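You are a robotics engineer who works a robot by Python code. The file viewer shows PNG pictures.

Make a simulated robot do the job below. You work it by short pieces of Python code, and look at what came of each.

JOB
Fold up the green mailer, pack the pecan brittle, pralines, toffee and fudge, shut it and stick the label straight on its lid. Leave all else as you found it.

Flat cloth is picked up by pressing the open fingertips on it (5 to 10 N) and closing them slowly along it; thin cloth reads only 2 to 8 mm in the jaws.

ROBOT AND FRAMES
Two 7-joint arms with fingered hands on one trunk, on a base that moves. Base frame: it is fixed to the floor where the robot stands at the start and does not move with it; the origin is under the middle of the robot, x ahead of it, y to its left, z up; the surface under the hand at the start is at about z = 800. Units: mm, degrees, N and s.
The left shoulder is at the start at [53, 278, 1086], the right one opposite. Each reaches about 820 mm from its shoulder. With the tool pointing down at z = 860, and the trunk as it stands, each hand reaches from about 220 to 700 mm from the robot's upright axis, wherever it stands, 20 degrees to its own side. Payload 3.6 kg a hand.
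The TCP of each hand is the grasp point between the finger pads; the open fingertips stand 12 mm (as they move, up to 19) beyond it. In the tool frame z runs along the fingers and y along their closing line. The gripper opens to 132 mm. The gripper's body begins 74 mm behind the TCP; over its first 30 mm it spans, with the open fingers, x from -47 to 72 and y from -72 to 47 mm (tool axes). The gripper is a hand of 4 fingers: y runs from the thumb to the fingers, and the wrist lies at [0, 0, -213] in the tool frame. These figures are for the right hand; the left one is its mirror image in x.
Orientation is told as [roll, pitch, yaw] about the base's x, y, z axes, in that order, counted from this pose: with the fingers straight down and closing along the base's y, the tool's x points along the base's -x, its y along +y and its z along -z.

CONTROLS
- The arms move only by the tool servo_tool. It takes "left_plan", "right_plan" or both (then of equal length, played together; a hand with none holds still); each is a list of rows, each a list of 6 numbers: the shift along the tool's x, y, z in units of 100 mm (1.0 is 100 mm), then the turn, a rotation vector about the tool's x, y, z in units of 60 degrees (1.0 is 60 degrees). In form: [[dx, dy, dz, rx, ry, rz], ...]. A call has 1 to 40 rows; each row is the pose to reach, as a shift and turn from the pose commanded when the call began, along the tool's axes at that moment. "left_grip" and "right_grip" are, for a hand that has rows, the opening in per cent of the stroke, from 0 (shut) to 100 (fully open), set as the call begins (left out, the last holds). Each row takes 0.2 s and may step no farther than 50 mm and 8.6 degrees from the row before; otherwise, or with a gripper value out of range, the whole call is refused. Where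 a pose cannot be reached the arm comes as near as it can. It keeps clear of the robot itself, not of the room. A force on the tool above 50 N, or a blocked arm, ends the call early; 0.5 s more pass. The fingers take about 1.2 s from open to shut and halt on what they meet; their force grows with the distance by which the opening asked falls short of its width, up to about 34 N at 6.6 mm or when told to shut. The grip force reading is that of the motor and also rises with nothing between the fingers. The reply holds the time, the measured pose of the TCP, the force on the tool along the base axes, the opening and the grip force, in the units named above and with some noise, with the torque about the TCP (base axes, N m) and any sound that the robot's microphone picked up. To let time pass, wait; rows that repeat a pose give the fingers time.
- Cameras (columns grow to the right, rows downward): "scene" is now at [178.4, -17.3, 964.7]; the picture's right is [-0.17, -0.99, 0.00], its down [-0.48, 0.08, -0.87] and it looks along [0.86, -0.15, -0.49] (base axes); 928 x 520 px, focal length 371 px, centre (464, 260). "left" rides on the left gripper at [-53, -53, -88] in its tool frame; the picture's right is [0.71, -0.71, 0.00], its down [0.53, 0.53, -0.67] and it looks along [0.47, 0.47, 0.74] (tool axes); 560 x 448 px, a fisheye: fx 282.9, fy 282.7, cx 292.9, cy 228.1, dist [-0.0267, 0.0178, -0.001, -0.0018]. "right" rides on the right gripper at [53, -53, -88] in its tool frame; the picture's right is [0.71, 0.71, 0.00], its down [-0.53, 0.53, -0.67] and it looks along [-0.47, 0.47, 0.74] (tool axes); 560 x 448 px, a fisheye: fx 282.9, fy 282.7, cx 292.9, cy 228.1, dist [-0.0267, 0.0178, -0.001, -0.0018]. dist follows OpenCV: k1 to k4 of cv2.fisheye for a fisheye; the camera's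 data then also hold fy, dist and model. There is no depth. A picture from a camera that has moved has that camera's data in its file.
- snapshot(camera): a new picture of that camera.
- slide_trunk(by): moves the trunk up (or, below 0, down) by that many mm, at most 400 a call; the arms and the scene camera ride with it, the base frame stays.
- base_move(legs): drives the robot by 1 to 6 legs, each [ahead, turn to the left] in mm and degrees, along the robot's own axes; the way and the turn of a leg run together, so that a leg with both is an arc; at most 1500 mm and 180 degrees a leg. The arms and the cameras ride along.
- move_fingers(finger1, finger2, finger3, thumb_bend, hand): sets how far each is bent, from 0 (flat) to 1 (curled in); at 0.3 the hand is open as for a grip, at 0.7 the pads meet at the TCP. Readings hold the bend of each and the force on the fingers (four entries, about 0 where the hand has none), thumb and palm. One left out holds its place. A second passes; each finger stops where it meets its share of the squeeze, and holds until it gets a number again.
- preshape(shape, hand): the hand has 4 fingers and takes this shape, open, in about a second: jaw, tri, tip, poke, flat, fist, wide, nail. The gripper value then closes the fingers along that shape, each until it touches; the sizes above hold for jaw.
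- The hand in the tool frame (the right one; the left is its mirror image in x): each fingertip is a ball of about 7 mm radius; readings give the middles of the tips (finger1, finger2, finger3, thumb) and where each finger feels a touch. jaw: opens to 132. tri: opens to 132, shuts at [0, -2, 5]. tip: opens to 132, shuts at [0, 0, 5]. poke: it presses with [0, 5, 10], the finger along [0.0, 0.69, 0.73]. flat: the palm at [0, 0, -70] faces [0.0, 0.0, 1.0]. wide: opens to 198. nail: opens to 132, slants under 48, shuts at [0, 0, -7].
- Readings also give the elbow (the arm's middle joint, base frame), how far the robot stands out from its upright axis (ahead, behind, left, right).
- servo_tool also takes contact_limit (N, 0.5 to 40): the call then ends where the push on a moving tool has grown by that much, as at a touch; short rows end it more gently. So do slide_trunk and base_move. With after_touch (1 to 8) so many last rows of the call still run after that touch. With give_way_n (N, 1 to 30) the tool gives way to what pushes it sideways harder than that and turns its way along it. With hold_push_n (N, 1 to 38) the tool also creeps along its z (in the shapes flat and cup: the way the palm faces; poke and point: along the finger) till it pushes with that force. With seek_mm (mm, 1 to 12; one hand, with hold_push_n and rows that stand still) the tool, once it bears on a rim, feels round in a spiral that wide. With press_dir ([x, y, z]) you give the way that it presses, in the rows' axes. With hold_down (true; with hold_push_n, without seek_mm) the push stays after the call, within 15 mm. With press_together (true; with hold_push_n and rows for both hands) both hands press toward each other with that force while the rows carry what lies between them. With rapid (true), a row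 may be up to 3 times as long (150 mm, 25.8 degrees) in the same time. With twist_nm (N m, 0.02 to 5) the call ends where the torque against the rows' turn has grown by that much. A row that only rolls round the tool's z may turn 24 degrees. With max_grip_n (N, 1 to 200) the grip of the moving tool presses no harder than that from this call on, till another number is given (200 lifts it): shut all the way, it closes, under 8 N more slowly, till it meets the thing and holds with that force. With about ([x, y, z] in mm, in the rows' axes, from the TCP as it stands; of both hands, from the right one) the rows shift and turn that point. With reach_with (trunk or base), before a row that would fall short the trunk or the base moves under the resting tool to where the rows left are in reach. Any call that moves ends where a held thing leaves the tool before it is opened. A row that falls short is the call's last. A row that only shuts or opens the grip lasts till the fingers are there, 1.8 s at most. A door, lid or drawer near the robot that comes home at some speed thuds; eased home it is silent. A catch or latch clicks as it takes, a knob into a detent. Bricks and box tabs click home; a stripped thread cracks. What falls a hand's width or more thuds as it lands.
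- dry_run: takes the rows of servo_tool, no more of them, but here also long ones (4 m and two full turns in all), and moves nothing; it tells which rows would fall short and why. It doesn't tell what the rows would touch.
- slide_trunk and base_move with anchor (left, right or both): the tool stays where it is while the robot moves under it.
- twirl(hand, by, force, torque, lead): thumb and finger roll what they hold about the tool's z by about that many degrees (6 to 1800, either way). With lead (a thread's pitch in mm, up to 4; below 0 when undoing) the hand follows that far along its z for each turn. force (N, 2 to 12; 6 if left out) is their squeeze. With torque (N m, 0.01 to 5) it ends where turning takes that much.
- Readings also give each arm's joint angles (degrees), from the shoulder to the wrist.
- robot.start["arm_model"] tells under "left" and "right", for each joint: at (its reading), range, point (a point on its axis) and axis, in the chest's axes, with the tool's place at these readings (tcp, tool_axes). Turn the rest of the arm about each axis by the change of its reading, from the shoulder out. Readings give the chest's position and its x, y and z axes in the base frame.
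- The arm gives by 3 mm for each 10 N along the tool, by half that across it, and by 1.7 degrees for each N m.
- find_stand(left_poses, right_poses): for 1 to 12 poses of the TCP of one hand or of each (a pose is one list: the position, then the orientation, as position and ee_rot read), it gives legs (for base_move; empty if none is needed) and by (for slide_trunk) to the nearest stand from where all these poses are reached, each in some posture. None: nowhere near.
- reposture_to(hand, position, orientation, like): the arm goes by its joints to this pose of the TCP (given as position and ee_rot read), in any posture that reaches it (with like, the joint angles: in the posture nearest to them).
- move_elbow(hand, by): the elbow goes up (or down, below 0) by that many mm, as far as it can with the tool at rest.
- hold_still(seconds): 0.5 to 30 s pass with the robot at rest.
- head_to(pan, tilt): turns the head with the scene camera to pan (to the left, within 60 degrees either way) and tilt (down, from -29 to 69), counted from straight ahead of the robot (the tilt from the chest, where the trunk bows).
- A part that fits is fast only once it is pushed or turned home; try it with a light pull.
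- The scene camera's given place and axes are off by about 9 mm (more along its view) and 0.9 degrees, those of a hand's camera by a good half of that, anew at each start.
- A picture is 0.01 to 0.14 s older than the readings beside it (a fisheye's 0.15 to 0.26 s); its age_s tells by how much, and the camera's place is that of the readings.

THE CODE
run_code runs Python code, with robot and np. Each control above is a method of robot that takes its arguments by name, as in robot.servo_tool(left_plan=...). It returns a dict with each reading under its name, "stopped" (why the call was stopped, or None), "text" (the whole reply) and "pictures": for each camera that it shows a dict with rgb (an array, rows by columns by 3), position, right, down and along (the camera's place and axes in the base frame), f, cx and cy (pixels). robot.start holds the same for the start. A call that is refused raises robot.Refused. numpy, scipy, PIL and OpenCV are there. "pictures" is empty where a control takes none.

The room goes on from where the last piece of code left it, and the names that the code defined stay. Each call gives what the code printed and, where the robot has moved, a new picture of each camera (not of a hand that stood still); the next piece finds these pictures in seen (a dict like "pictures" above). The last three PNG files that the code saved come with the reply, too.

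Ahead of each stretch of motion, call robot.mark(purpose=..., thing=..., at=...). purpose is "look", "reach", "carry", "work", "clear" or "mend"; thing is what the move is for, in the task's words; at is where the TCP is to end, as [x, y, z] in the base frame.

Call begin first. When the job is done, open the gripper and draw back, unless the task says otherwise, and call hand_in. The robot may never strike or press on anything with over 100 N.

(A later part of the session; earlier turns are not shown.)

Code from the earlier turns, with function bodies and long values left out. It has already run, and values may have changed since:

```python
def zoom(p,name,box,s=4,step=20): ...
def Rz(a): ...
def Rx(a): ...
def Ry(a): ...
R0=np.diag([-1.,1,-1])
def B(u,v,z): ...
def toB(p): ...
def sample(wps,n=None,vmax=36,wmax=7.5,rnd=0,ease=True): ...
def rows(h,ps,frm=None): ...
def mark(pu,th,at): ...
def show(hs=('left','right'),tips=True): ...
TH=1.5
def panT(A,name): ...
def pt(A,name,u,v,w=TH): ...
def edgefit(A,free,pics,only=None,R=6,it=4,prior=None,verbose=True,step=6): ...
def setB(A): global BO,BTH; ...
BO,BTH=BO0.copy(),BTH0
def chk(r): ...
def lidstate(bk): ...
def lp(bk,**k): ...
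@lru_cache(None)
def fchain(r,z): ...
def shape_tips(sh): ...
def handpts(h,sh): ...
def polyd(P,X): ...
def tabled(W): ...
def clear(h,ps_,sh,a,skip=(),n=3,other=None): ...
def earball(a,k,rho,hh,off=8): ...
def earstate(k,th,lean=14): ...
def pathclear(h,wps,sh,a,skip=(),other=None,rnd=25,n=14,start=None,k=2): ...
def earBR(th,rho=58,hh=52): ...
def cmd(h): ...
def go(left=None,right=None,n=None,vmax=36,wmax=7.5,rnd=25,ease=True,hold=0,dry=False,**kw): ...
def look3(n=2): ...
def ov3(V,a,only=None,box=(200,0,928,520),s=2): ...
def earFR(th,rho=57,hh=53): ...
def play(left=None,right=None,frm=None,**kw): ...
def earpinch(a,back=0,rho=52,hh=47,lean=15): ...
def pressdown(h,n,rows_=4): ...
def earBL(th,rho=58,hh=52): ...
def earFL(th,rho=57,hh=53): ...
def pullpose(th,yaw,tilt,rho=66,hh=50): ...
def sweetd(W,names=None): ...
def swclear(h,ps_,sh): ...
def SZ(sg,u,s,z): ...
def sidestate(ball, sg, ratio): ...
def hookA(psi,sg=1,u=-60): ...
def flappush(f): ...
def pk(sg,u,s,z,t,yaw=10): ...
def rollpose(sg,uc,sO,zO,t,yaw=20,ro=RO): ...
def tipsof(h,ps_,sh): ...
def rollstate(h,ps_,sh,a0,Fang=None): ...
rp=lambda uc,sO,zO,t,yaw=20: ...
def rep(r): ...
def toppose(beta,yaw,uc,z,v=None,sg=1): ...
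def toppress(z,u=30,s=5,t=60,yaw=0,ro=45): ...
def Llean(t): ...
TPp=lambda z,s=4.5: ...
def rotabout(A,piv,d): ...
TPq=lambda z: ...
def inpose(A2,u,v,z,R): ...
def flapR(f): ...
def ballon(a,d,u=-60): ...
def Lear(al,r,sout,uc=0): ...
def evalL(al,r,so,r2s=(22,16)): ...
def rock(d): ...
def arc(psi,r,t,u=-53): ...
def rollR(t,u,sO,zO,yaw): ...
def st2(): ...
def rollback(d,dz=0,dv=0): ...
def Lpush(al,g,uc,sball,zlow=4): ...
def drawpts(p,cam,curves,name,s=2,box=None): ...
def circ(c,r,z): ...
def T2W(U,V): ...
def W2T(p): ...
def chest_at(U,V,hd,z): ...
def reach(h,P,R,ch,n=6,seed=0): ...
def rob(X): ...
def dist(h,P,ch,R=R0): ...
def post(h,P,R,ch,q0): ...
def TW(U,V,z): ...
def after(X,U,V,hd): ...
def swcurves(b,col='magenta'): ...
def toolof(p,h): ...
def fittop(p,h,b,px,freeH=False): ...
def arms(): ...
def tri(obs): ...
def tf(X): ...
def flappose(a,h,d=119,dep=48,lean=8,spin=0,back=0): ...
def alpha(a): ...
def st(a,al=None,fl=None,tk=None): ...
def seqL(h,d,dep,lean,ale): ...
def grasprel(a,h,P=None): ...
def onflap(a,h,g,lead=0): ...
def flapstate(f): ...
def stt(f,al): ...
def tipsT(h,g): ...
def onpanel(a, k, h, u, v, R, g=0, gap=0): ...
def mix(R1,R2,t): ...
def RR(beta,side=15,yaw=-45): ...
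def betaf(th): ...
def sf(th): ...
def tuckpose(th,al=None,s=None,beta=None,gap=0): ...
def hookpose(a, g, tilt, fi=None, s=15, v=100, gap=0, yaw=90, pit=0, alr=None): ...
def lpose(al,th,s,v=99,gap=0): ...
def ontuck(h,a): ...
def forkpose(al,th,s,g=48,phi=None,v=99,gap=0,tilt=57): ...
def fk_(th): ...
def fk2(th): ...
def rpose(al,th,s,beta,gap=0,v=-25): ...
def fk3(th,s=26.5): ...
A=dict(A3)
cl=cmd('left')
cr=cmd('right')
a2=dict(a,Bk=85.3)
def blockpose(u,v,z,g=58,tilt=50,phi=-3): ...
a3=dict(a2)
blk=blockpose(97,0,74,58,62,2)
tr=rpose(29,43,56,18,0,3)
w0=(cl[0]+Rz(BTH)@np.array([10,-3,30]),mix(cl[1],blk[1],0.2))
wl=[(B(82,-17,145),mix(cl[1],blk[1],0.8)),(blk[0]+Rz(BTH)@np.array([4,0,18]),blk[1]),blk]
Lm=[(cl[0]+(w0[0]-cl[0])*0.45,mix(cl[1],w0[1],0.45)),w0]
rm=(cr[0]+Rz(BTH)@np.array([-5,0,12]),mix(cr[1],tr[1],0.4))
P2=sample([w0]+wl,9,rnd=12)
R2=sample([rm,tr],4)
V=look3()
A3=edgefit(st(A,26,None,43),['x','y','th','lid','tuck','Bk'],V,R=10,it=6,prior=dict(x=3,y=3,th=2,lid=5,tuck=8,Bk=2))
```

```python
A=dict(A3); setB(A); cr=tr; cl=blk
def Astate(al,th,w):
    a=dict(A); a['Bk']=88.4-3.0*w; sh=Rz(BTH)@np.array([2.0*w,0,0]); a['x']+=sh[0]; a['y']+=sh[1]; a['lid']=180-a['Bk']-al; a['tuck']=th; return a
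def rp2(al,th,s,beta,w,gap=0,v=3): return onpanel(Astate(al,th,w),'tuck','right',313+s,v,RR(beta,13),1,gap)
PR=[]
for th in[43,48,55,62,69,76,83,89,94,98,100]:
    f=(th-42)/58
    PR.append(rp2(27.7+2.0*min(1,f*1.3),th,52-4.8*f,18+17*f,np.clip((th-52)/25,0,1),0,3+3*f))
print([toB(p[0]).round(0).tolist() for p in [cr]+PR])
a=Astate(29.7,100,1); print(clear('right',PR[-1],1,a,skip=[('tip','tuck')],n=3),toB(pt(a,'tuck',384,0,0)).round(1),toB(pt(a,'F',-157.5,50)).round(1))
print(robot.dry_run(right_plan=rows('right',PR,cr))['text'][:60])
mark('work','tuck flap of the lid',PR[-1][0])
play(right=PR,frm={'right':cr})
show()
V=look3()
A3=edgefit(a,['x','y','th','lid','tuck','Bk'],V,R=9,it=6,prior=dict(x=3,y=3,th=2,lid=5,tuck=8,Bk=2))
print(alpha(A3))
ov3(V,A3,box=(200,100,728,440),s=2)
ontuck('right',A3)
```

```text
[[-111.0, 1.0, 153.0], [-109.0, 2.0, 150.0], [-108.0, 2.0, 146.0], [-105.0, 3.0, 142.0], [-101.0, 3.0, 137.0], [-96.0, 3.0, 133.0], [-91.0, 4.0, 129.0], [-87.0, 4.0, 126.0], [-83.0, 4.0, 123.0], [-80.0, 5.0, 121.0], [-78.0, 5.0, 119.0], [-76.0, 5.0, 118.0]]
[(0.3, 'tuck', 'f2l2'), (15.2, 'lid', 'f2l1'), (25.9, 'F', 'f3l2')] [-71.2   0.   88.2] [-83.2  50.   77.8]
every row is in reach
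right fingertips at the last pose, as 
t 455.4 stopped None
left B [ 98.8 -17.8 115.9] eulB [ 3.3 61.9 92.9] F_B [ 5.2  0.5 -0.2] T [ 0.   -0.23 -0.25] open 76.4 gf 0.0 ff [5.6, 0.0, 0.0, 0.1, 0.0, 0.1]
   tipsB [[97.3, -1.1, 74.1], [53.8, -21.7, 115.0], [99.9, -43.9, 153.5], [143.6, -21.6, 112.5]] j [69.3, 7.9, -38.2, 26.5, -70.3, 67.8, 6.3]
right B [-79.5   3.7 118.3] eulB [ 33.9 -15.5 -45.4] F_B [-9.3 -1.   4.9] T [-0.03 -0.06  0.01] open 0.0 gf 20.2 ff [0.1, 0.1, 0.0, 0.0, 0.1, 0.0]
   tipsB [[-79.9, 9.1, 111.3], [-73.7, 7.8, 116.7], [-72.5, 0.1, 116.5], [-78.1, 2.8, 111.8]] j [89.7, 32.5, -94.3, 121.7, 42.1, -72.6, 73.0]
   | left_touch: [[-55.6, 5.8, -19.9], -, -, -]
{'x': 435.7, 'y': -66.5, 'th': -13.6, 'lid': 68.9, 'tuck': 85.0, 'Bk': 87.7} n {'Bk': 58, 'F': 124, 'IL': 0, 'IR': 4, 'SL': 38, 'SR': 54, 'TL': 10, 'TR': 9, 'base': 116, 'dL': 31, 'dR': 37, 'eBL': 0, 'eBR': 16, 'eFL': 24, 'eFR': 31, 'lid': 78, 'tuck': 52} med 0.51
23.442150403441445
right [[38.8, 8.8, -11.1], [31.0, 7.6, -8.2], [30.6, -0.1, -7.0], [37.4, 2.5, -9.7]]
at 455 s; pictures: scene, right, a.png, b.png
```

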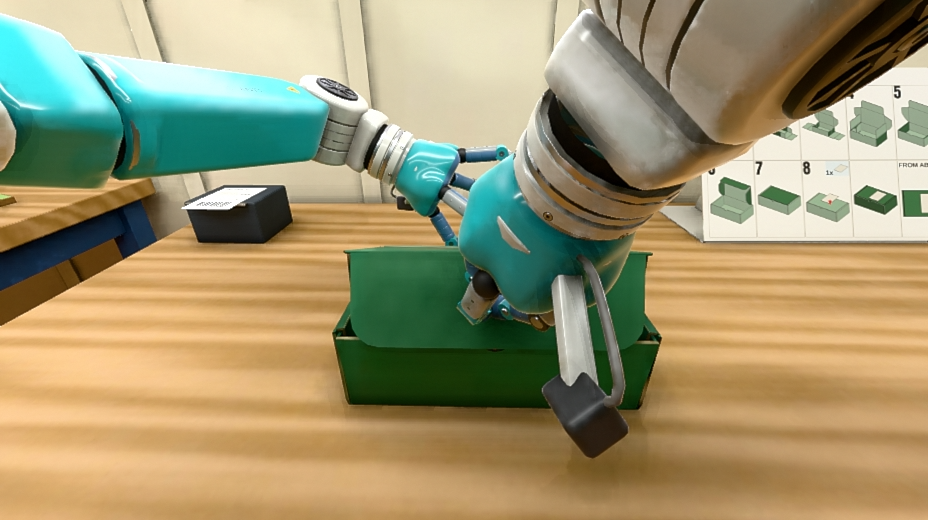

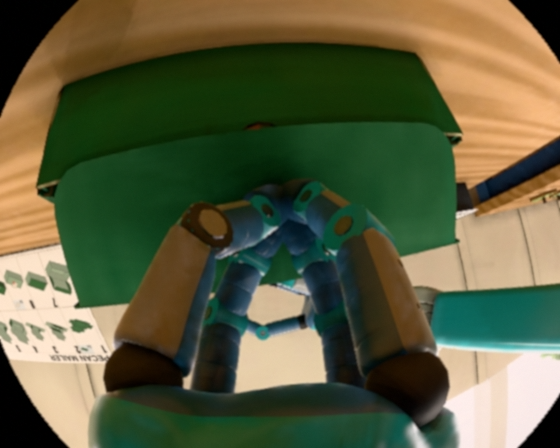

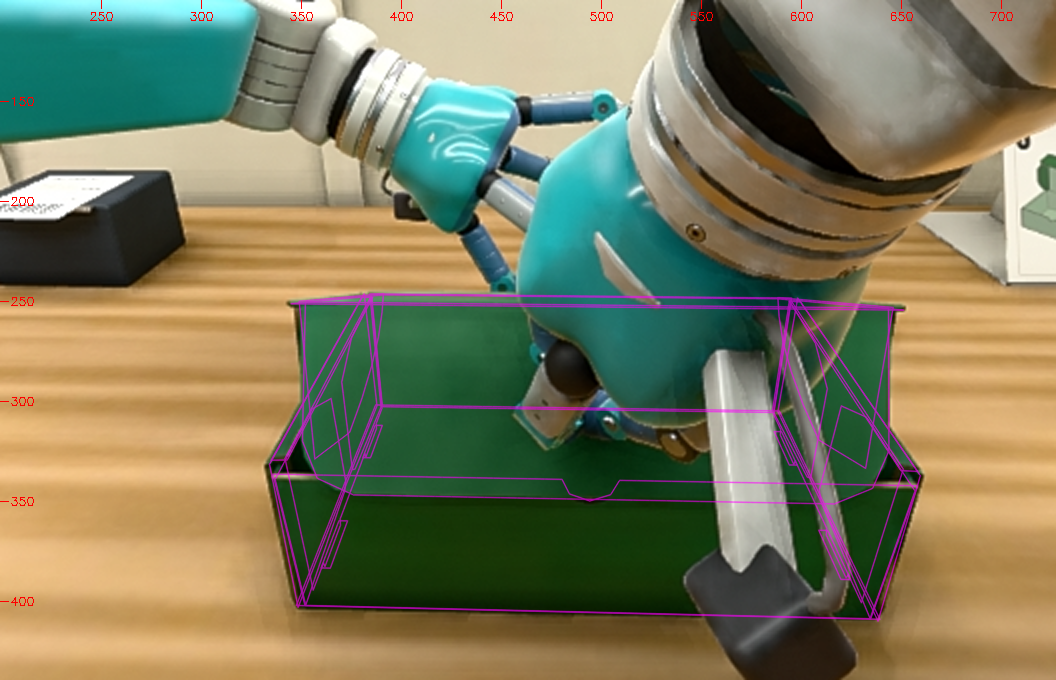

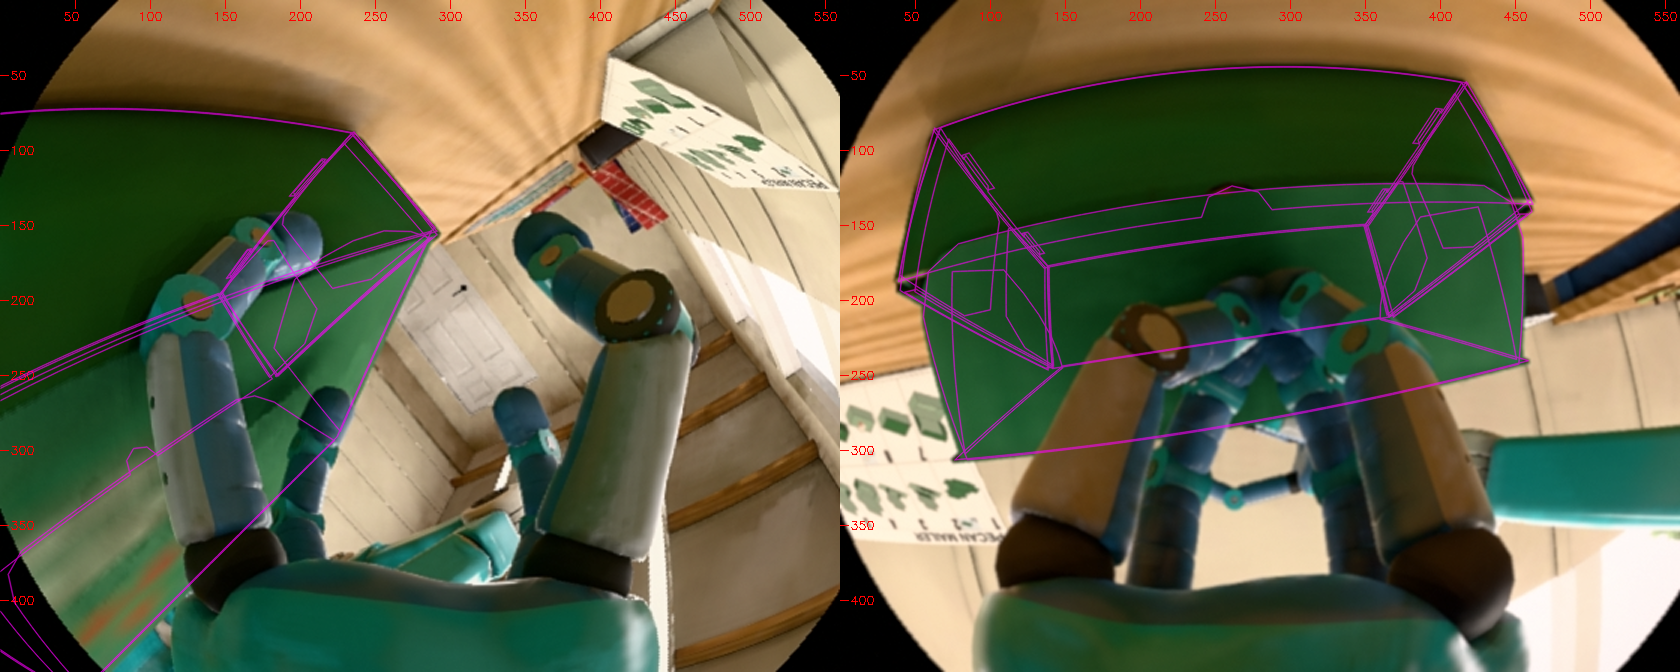

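```python
cr=PR[-1]
A=dict(A3); setB(A); al1=alpha(A)
print('tip',toB(pt(A,'tuck',385,50,0)).round(1),toB(pt(A,'tuck',385,50,TH)).round(1),'rim',toB(pt(A,'F',-157.5,50,0)).round(1),toB(pt(A,'F',-157.5,50,TH)).round(1))
T0=panT(A,'tuck'); tipc=cr[0]+cr[1]@np.array([0,0,5.]); relp=T0[:3,:3].T@(tipc-T0[:3,3]); relR=T0[:3,:3].T@cr[1]; print(relp-[313,0,0])
def rrel(al,th,lag=0.0,ds=0):
    # hand fixed to the tuck flap, less 'lag' degrees of its turn (the tips then roll)
    T=panT(st(A,al,None,th),'tuck'); R=Rz(BTH)@Ry(lag)@Rz(-BTH)@T[:3,:3]@relR
    p=T[:3,3]+T[:3,:3]@(relp+np.array([ds-np.radians(lag)*7,0,-np.radians(lag)*5]))
    return (p-R@np.array([0,0,5.]),R)
seq=[(24.2,85.6),(26,87.3),(28,89.5),(29.3,92),(29.8,96),(29.8,99.5),(29.8,101.5),(29.8,102)]
PR=[rrel(al,th) for al,th in seq]
print([toB(p[0]).round(0).tolist() for p in [cr]+PR]); print([toB(pt(st(A,al,None,th),'tuck',385,0,0)).round(0).tolist() for al,th in seq])
print(toB(PR[-1][0]+PR[-1][1]@np.array([0,0,-213])).round(0))
lo=[rrel(al,102,lag) for al,lag in((26,4),(22,8),(19,11))]
print(toB(lo[-1][0]).round(0),toB(lo[-1][0]+lo[-1][1]@np.array([0,0,-213])).round(0))
print(robot.dry_run(right_plan=rows('right',PR+lo,cr))['text'][:260])
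```

```text
tip [-94.2  50.   76.8] [-92.9  50.   76.1] rim [-86.7  50.   77.7] [-85.2  50.   77.8]
[33.13  5.81 -6.99]
[[-85.0, 5.0, 118.0], [-84.0, 5.0, 120.0], [-82.0, 5.0, 125.0], [-79.0, 5.0, 129.0], [-77.0, 5.0, 132.0], [-75.0, 5.0, 132.0], [-74.0, 5.0, 130.0], [-73.0, 5.0, 130.0], [-73.0, 5.0, 129.0]]
[[-94.0, -0.0, 79.0], [-92.0, -0.0, 83.0], [-89.0, -0.0, 88.0], [-86.0, -0.0, 90.0], [-81.0, 0.0, 90.0], [-77.0, -0.0, 88.0], [-75.0, -0.0, 87.0], [-74.0, -0.0, 87.0]]
[-220.  -45.  275.]
[-80.   5. 101.] [-227.  -45.  247.]
every row is in reach
right fingertips at the last pose, as now bent (base frame): [[363.0, -39.0, 894.0], [367.0, -41.0, 901.0], [367.0, -49.0, 900.0], [363.0, -47.0, 894.0]]
at 455 s; pictures: scene
```

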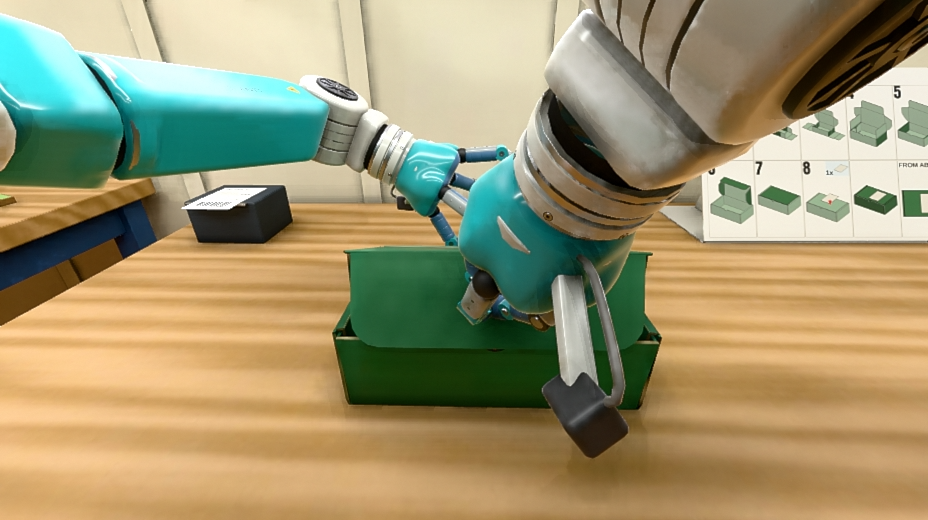

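```python
mark('work','tuck flap of the lid',PR[-1][0])
play(right=PR,frm={'right':cr})
show()
V=look3()
A3=edgefit(st(A,28.5,None,99),['x','y','th','lid','tuck','Bk'],V,R=9,it=6,prior=dict(x=3,y=3,th=2,lid=5,tuck=8,Bk=2))
print(alpha(A3))
ov3(V,A3,box=(280,200,700,440),s=3)
ontuck('right',A3)
print('tip',toB(pt(A3,'tuck',385,50,0)).round(1),'rim',toB(pt(A3,'F',-157.5,50,TH)).round(1))
zoom(V[0][0],'c.png',(310,230,480,420),s=5)
```

```text
t 457.3 stopped None
left B [ 90.3 -15.7 116.4] eulB [ 3.1 61.7 93.3] F_B [5.8 0.6 0.1] T [ 0.03 -0.22 -0.26] open 76.2 gf 0.1 ff [7.0, 0.0, 0.1, 0.1, 0.0, 0.1]
   tipsB [[88.6, 1.0, 74.7], [45.4, -20.1, 115.4], [91.6, -42.0, 153.9], [135.1, -19.1, 113.1]] j [69.4, 7.9, -38.3, 26.4, -70.3, 67.8, 6.2]
right B [-74.8   2.2 130.1] eulB [ 42.2 -23.2 -47.6] F_B [-6.4  1.3  5.2] T [-0.01 -0.09  0.  ] open 0.0 gf 20.1 ff [0.0, 0.1, 0.1, 0.0, 0.0, 0.0]
   tipsB [[-74.0, 7.6, 123.1], [-68.8, 6.4, 129.7], [-67.6, -1.3, 129.7], [-72.2, 1.3, 124.0]] j [89.5, 30.7, -96.9, 123.6, 30.1, -79.6, 76.9]
   | left_touch: [[-55.9, 6.0, -21.0], -, -, -]
{'x': 437.9, 'y': -66.5, 'th': -13.3, 'lid': 61.2, 'tuck': 101.4, 'Bk': 88.6} n {'Bk': 47, 'F': 105, 'IL': 2, 'IR': 16, 'SL': 40, 'SR': 67, 'TL': 12, 'TR': 14, 'base': 83, 'dL': 17, 'dR': 40, 'eBL': 0, 'eBR': 23, 'eFL': 25, 'eFR': 26, 'lid': 61, 'tuck': 62} med 0.71
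30.149841587256752
right [[38.9, 7.4, -11.2], [31.0, 6.1, -8.5], [30.6, -1.6, -7.4], [37.5, 1.0, -9.9]]
tip [-74.2  50.2  88.1] rim [-83.2  50.2  77.8]
at 457 s; pictures: scene, right, a.png, b.png, c.png
```

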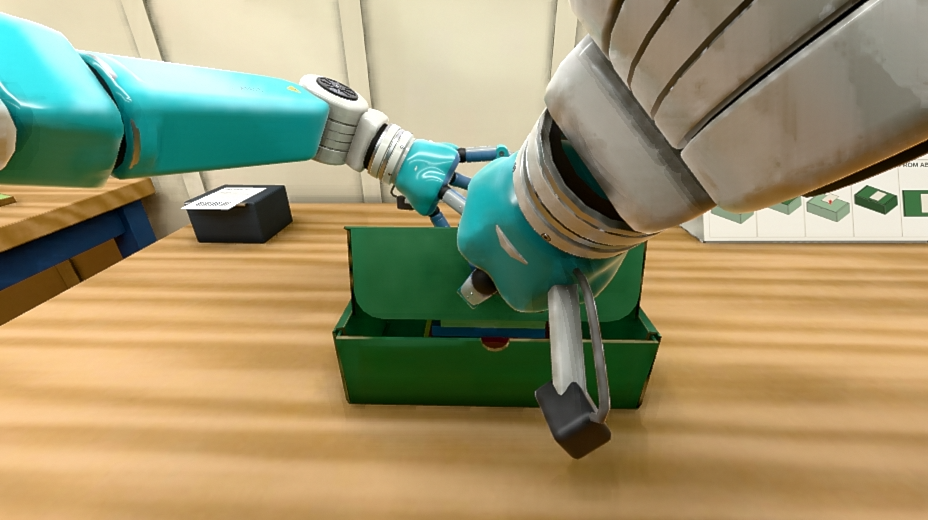

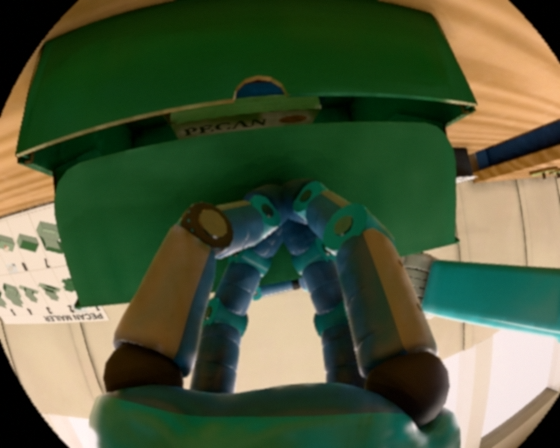

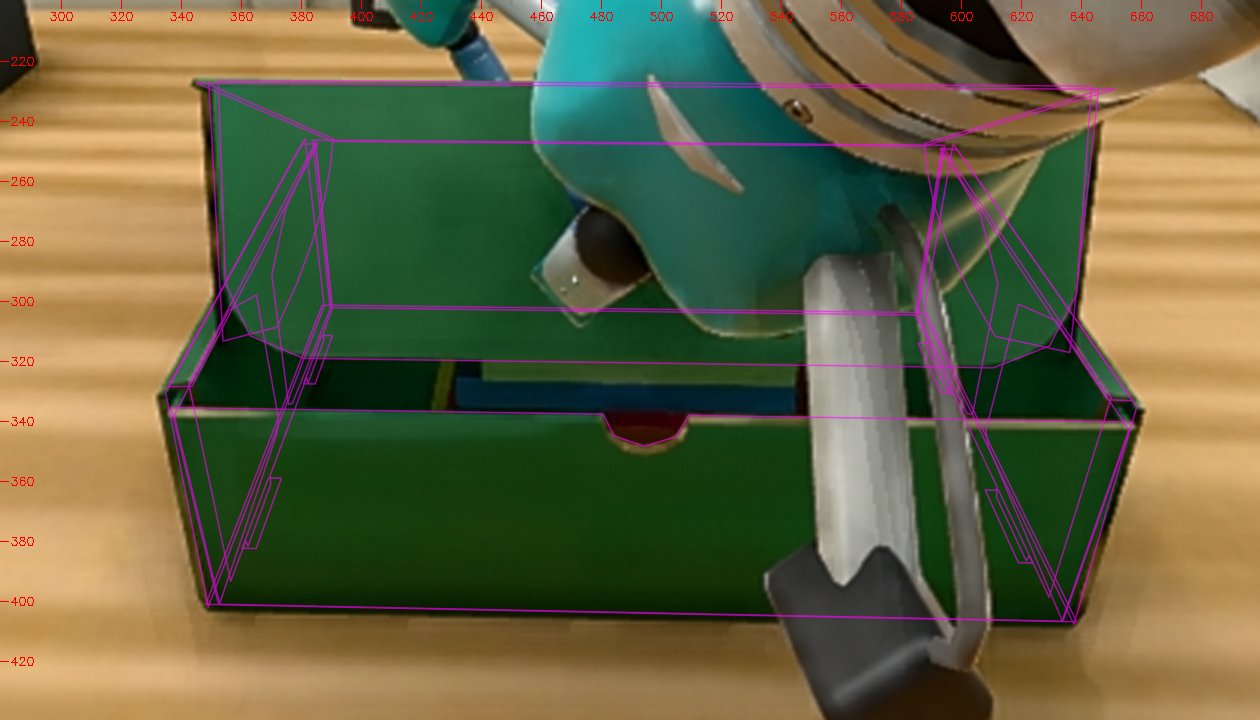

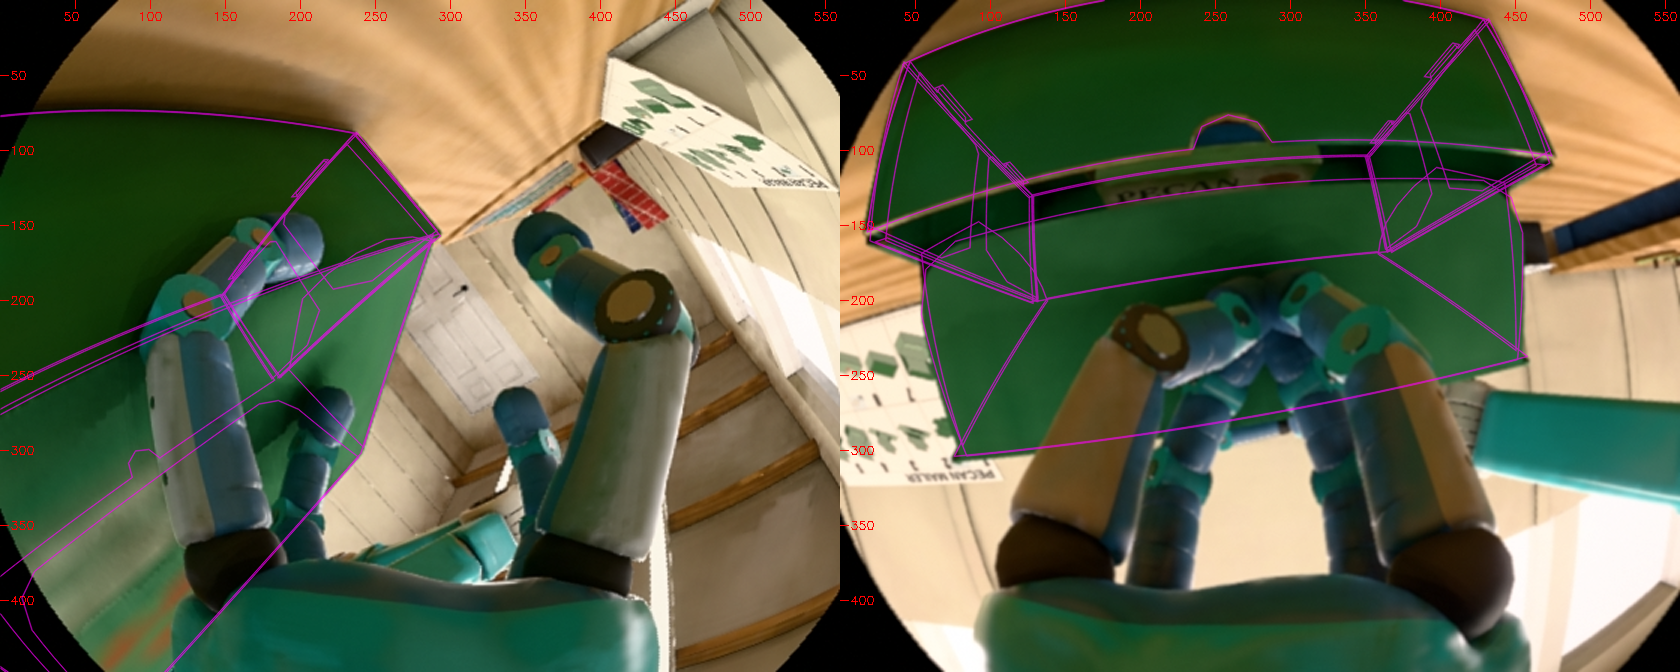

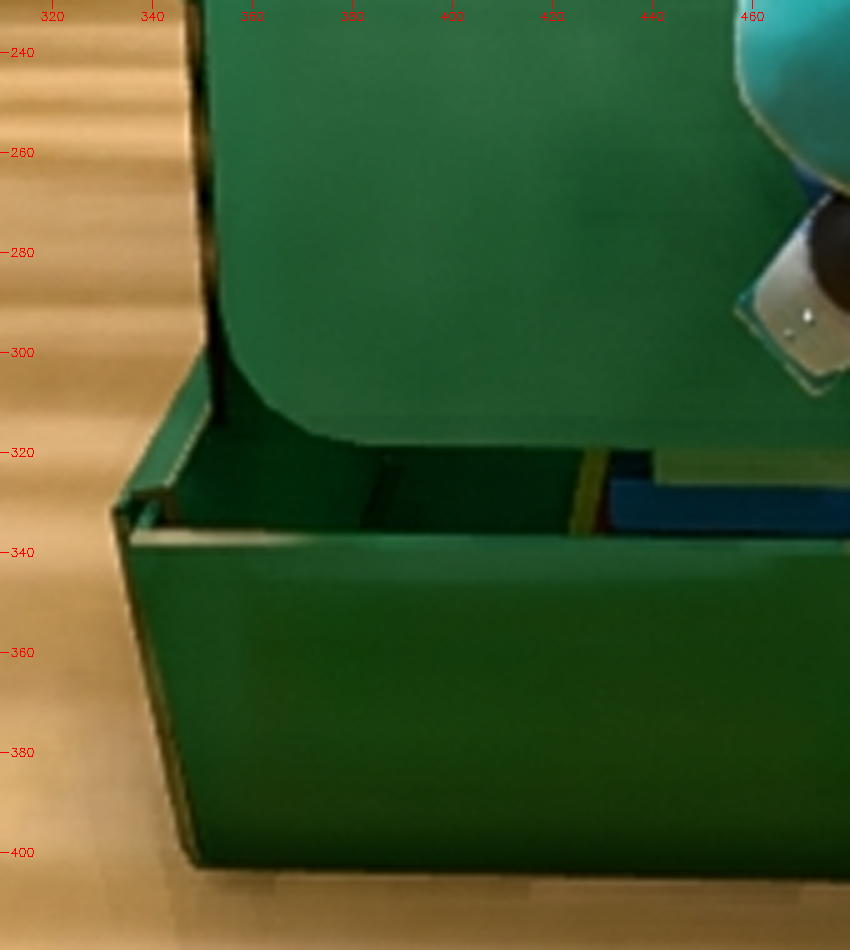

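```python
cr=PR[-1]
lo=[rrel(al,th,lag) for al,th,lag in((29,102,0.8),(26.8,102,3),(24,101.5,5.3),(21.2,101,7.6),(18.8,100.5,9.5),(17.5,100,10.3))]
a=st(A,17.5,None,100)
print(clear('right',lo[-1],1,a,skip=[('tip','tuck'),('f','tuck')],n=2),toB(pt(a,'tuck',385,0,0)).round(1))
print(robot.dry_run(right_plan=rows('right',lo,cr))['text'][:60])
mark('work','lid of the green mailer',lo[-1][0])
play(right=lo,frm={'right':cr})
show()
V=look3()
A3=edgefit(st(A3,19,None,99),['x','y','th','lid','tuck','Bk'],V,R=9,it=6,prior=dict(x=3,y=3,th=2,lid=5,tuck=4,Bk=2))
print(alpha(A3))
ov3(V,A3,box=(280,200,700,440),s=3)
ontuck('right',A3)
print('tip',toB(pt(A3,'tuck',385,50,0)).round(1),'rim',toB(pt(A3,'F',-157.5,50,TH)).round(1))
```

```text
[(3.8, 'lid', 'f2l1'), (4.4, 'F', 'f3l2')] [-75.   -0.   53.4]
every row is in reach
right fingertips at the last pose, as 
t 458.8 stopped None
left B [ 90.3 -16.  116.8] eulB [ 3.3 61.8 93.3] F_B [ 5.9 -0.5  0.2] T [ 0.02 -0.25 -0.25] open 76.1 gf 0.2 ff [6.2, 0.1, 0.1, 0.0, 0.1, 0.0]
   tipsB [[88.7, 0.7, 75.1], [45.4, -20.3, 115.9], [91.6, -42.2, 154.3], [135.2, -19.6, 113.4]] j [69.3, 7.9, -37.8, 26.6, -70.8, 67.9, 6.4]
right B [-80.6   3.1  98.8] eulB [ 42.2 -23.2 -47.7] F_B [-5.4 -0.9  1.5] T [ 0.02 -0.07 -0.03] open 0.0 gf 20.3 ff [0.0, 0.1, 0.0, 0.1, 0.0, 0.1]
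   tipsB [[-79.8, 8.4, 91.8], [-74.7, 7.2, 98.4], [-73.5, -0.5, 98.4], [-78.1, 2.1, 92.7]] j [86.2, 28.2, -100.1, 121.9, 25.3, -80.1, 79.1]
   | left_touch: [[-56.5, 4.7, -19.5], -, -, -]
{'x': 437.0, 'y': -66.2, 'th': -13.1, 'lid': 72.5, 'tuck': 103.1, 'Bk': 88.1} n {'Bk': 52, 'F': 140, 'IL': 1, 'IR': 5, 'SL': 42, 'SR': 45, 'TL': 15, 'TR': 6, 'base': 111, 'dL': 33, 'dR': 19, 'eBL': 0, 'eBR': 14, 'eFL': 26, 'eFR': 27, 'lid': 76, 'tuck': 37} med 0.7
19.386313215893594
right [[39.4, 8.6, -12.2], [32.3, 7.3, -7.8], [32.1, -0.5, -6.7], [38.3, 2.2, -10.6]]
tip [-71.6  50.   58. ] rim [-84.4  49.9  77.8]
at 459 s; pictures: scene, right, a.png, b.png
```

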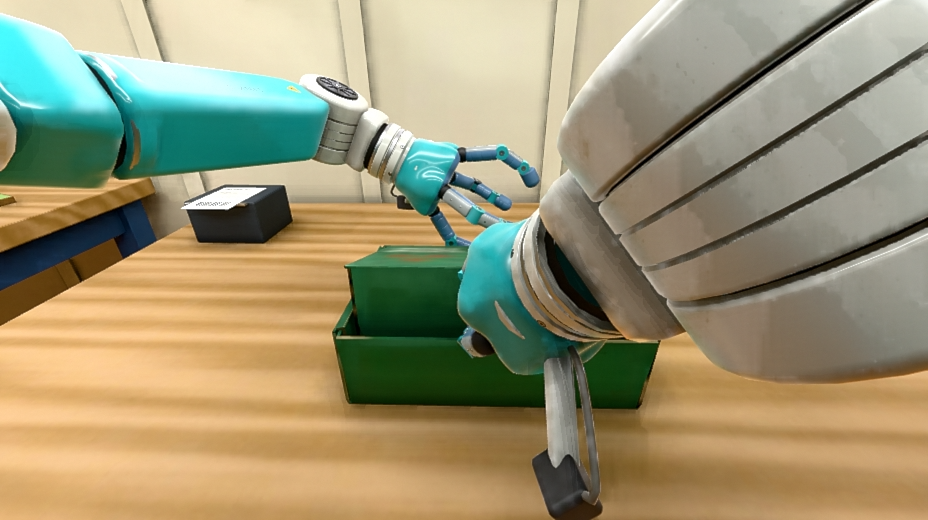

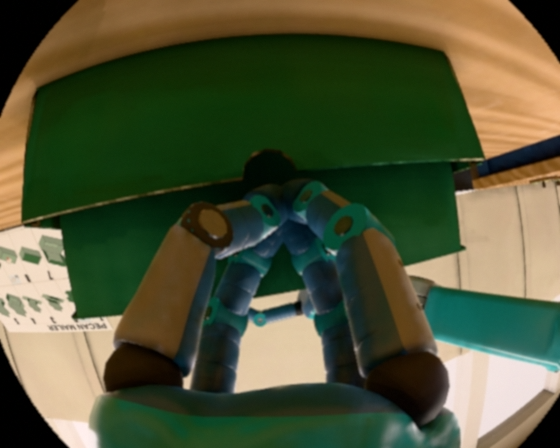

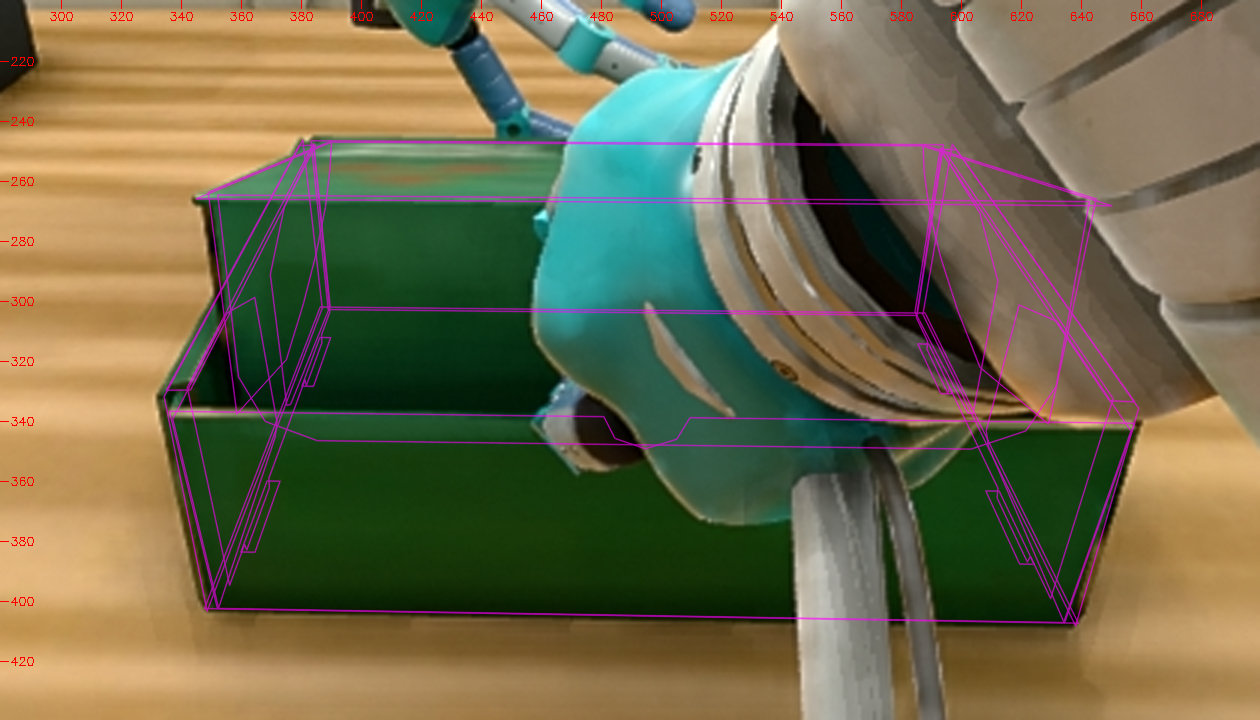

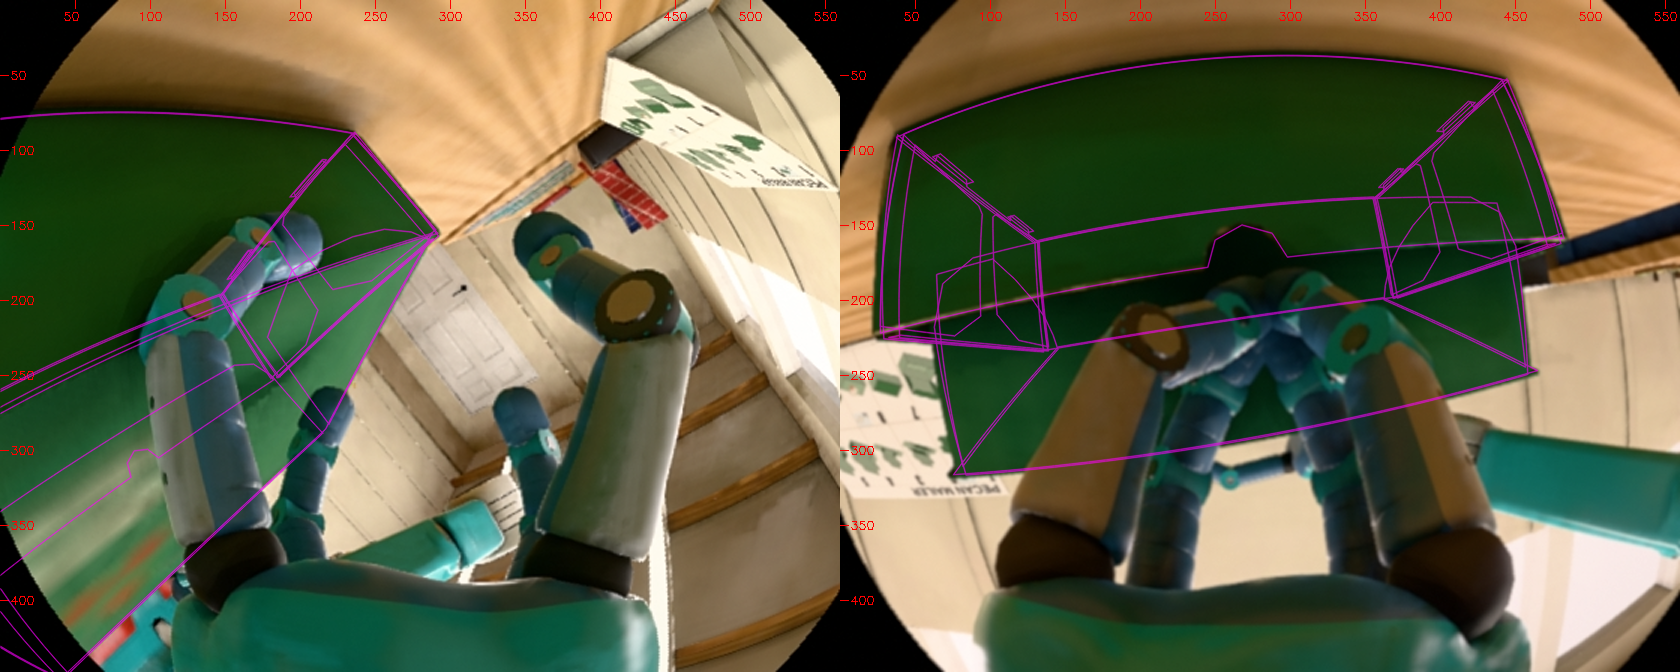

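```python
cr=lo[-1]
ptip=blk[0]+blk[1]@tipsT('left',58)[0]
A=dict(A3); setB(A); al1=alpha(A)
def Lroll(d):
    R=Rz(BTH)@Ry(-d)@Rz(-BTH)@blk[1]; return (ptip-R@tipsT('left',58)[0]+Rz(BTH)@np.array([-np.radians(d)*3,0,0]),R)
for d in(0,10,13,15):
    P=Lroll(d); P=(P[0]+Rz(BTH)@np.array([1.5,0,0]),P[1]); print(d,clear('left',P,58,A,n=2),clear('left',P,58,A,skip=[('f0','lid'),('tip0','lid'),('f0','Bk'),('tip0','Bk')],n=1))
a=st(A,20,None,93)
Rp=RR(6,13)
def lidpress(al,gap=0,beta=6,d=134,v=-8): return onpanel(st(A,al),'lid','right',157.5+d,v,RR(beta,13),1,gap)
uu=Rz(BTH)@np.array([1.,0,0])
w1=(cr[0]-9*uu+[0,0,2],cr[1])
wr=[w1,(B(-88,-2,140),mix(cr[1],Rp,0.45)),(B(-58,-6,156),mix(cr[1],Rp,0.85)),lidpress(20,5)]
pathclear('right',wr,1,a,n=12,rnd=14,start=cr,other=('left',Lroll(13),58))
print(go(right=wr+[lidpress(10),lidpress(0)],dry=True)[:50])
```

```text
0 [(-2.3, 'Bk', 'f0l1'), (-2.3, 'lid', 'f0l1')] [(15.2, 'lid', 'tip1')]
10 [(-3.6, 'Bk', 'f0l1'), (-3.6, 'lid', 'f0l1')] [(5.0, 'lid', 'tip1')]
13 [(-4.0, 'Bk', 'f0l1'), (-4.0, 'lid', 'f0l1')] [(1.9, 'lid', 'tip1')]
15 [(-4.3, 'Bk', 'f0l1'), (-4.3, 'lid', 'f0l1')] [(-0.3, 'lid', 'f1l2')]
  0 [-89.   4. 105.] [(1.3, 'tuck', 'tip2'), (12.2, 'lid', 'f2l1')]
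  1 [-90.   3. 113.] [(4.3, 'tuck', 'tip2'), (10.4, 'lid', 'f2l2')]
  2 [-90.   1. 120.] [(5.9, 'tuck', 'tip2'), (8.2, 'lid', 'f2l2')]
  3 [-89.   0. 128.] [(7.5, 'tuck', 'tip2'), (8.2, 'lid', 'f2l2')]
  4 [-88.  -1. 135.] [(8.2, 'lid', 'f2l2'), (8.2, 'tuck', 'f2l2')]
  5 [-84.  -2. 141.] [(6.9, 'lid', 'tip2'), (6.9, 'tuck', 'tip2')]
  6 [-79.  -3. 145.] [(5.2, 'lid', 'tip2'), (5.2, 'tuck', 'tip2')]
  7 [-72.  -4. 148.] [(5.5, 'lid', 'tip2'), (5.5, 'tuck', 'tip2')]
  8 [-66.  -5. 152.] [(6.6, 'lid', 'tip3'), (6.6, 'tuck', 'tip3')]
  9 [-59.  -6. 153.] [(6.8, 'lid', 'tip3'), (6.8, 'tuck', 'tip3')]
  10 [-49.  -7. 151.] [(7.0, 'lid', 'tip3'), (7.8, 'tuck', 'tip3')]
  11 [-38.  -9. 144.] [(4.7, 'lid', 'tip3'), (9.5, 'tuck', 'f3l2')]
every row is in reach
right fingertips at the last
at 459 s; pictures: scene
```

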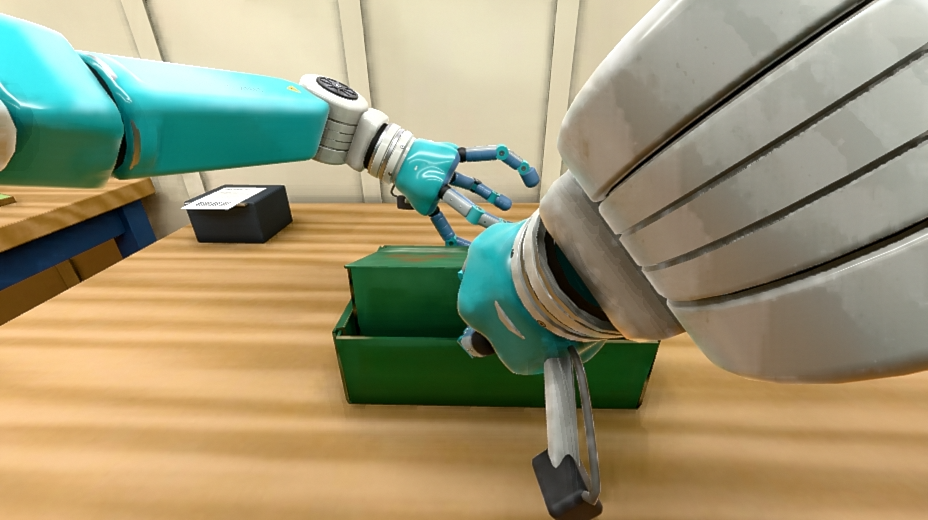

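```python
w1=(cr[0]-12*uu+[0,0,2],cr[1])
wr=[(B(-91,-2,143),mix(cr[1],Rp,0.45)),(B(-60,-6,161),mix(cr[1],Rp,0.85)),lidpress(21,5)]
PR=[(cr[0]-1*uu,cr[1]),(cr[0]-4*uu,cr[1]),(cr[0]-9*uu+[0,0,1],cr[1])]
PR+=sample([PR[-1],w1]+wr,8,rnd=12)
sh=lambda P,d:(P[0]+d*uu,P[1])
PL=[Lroll(6),Lroll(12),sh(Lroll(12.5),1.5),sh(Lroll(12.5),2.5)]
mark('reach','lid of the green mailer',PR[-1][0])
play(left=PL,right=PR,frm={'left':blk,'right':cr})
show()
V=look3()
A3=edgefit(st(A,20,None,94),['x','y','th','lid','tuck','Bk','F'],V,R=7,it=6,prior=dict(x=3,y=3,th=2,lid=5,tuck=4,Bk=2,F=2))
print(alpha(A3))
ov3(V,A3,box=(280,200,700,440),s=3)
print('tip',toB(pt(A3,'tuck',385,50,0)).round(1),'rim',toB(pt(A3,'F',-157.5,50,TH)).round(1))
```

```text
t 461.6 stopped None
left B [ 81.7 -17.  115.6] eulB [-21.1  60.   71.9] F_B [0.4 0.5 1.3] T [ 0.05 -0.08 -0.03] open 76.6 gf 0.1 ff [1.5, 0.0, 0.0, 0.0, 0.1, 0.0]
   tipsB [[89.0, 0.3, 73.8], [38.0, -21.3, 105.4], [75.2, -43.4, 152.5], [126.3, -20.6, 121.5]] j [60.8, 14.0, -40.4, 48.4, -76.3, 57.4, 8.3]
right B [-34.5 -12.4 143.9] eulB [ 13.4   5.  -43.5] F_B [ 0.2  0.1 -0.3] T [0.05 0.02 0.02] open 0.0 gf 19.8 ff [0.0, 0.1, 0.0, 0.0, 0.0, 0.1]
   tipsB [[-38.4, -7.1, 137.9], [-30.2, -8.3, 139.7], [-29.3, -16.1, 139.0], [-37.3, -14.0, 137.8]] j [90.8, 36.9, -85.1, 95.2, 91.3, -64.1, 32.4]
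   | left_touch: [[-59.8, 7.2, -37.9], -, -, -]
{'x': 435.1, 'y': -66.4, 'th': -13.4, 'lid': 73.2, 'tuck': 95.6, 'Bk': 88.0, 'F': 84.3} n {'Bk': 62, 'F': 124, 'IL': 5, 'IR': 8, 'SL': 43, 'SR': 56, 'TL': 21, 'TR': 20, 'base': 132, 'dL': 54, 'dR': 75, 'eBL': 3, 'eBR': 13, 'eFL': 22, 'eFR': 16, 'lid': 143, 'tuck': 39} med 0.57
18.77252580670138
tip [-82.9  49.9  58. ] rim [-88.7  49.9  77.6]
at 462 s; pictures: scene, right, left, a.png, b.png
```

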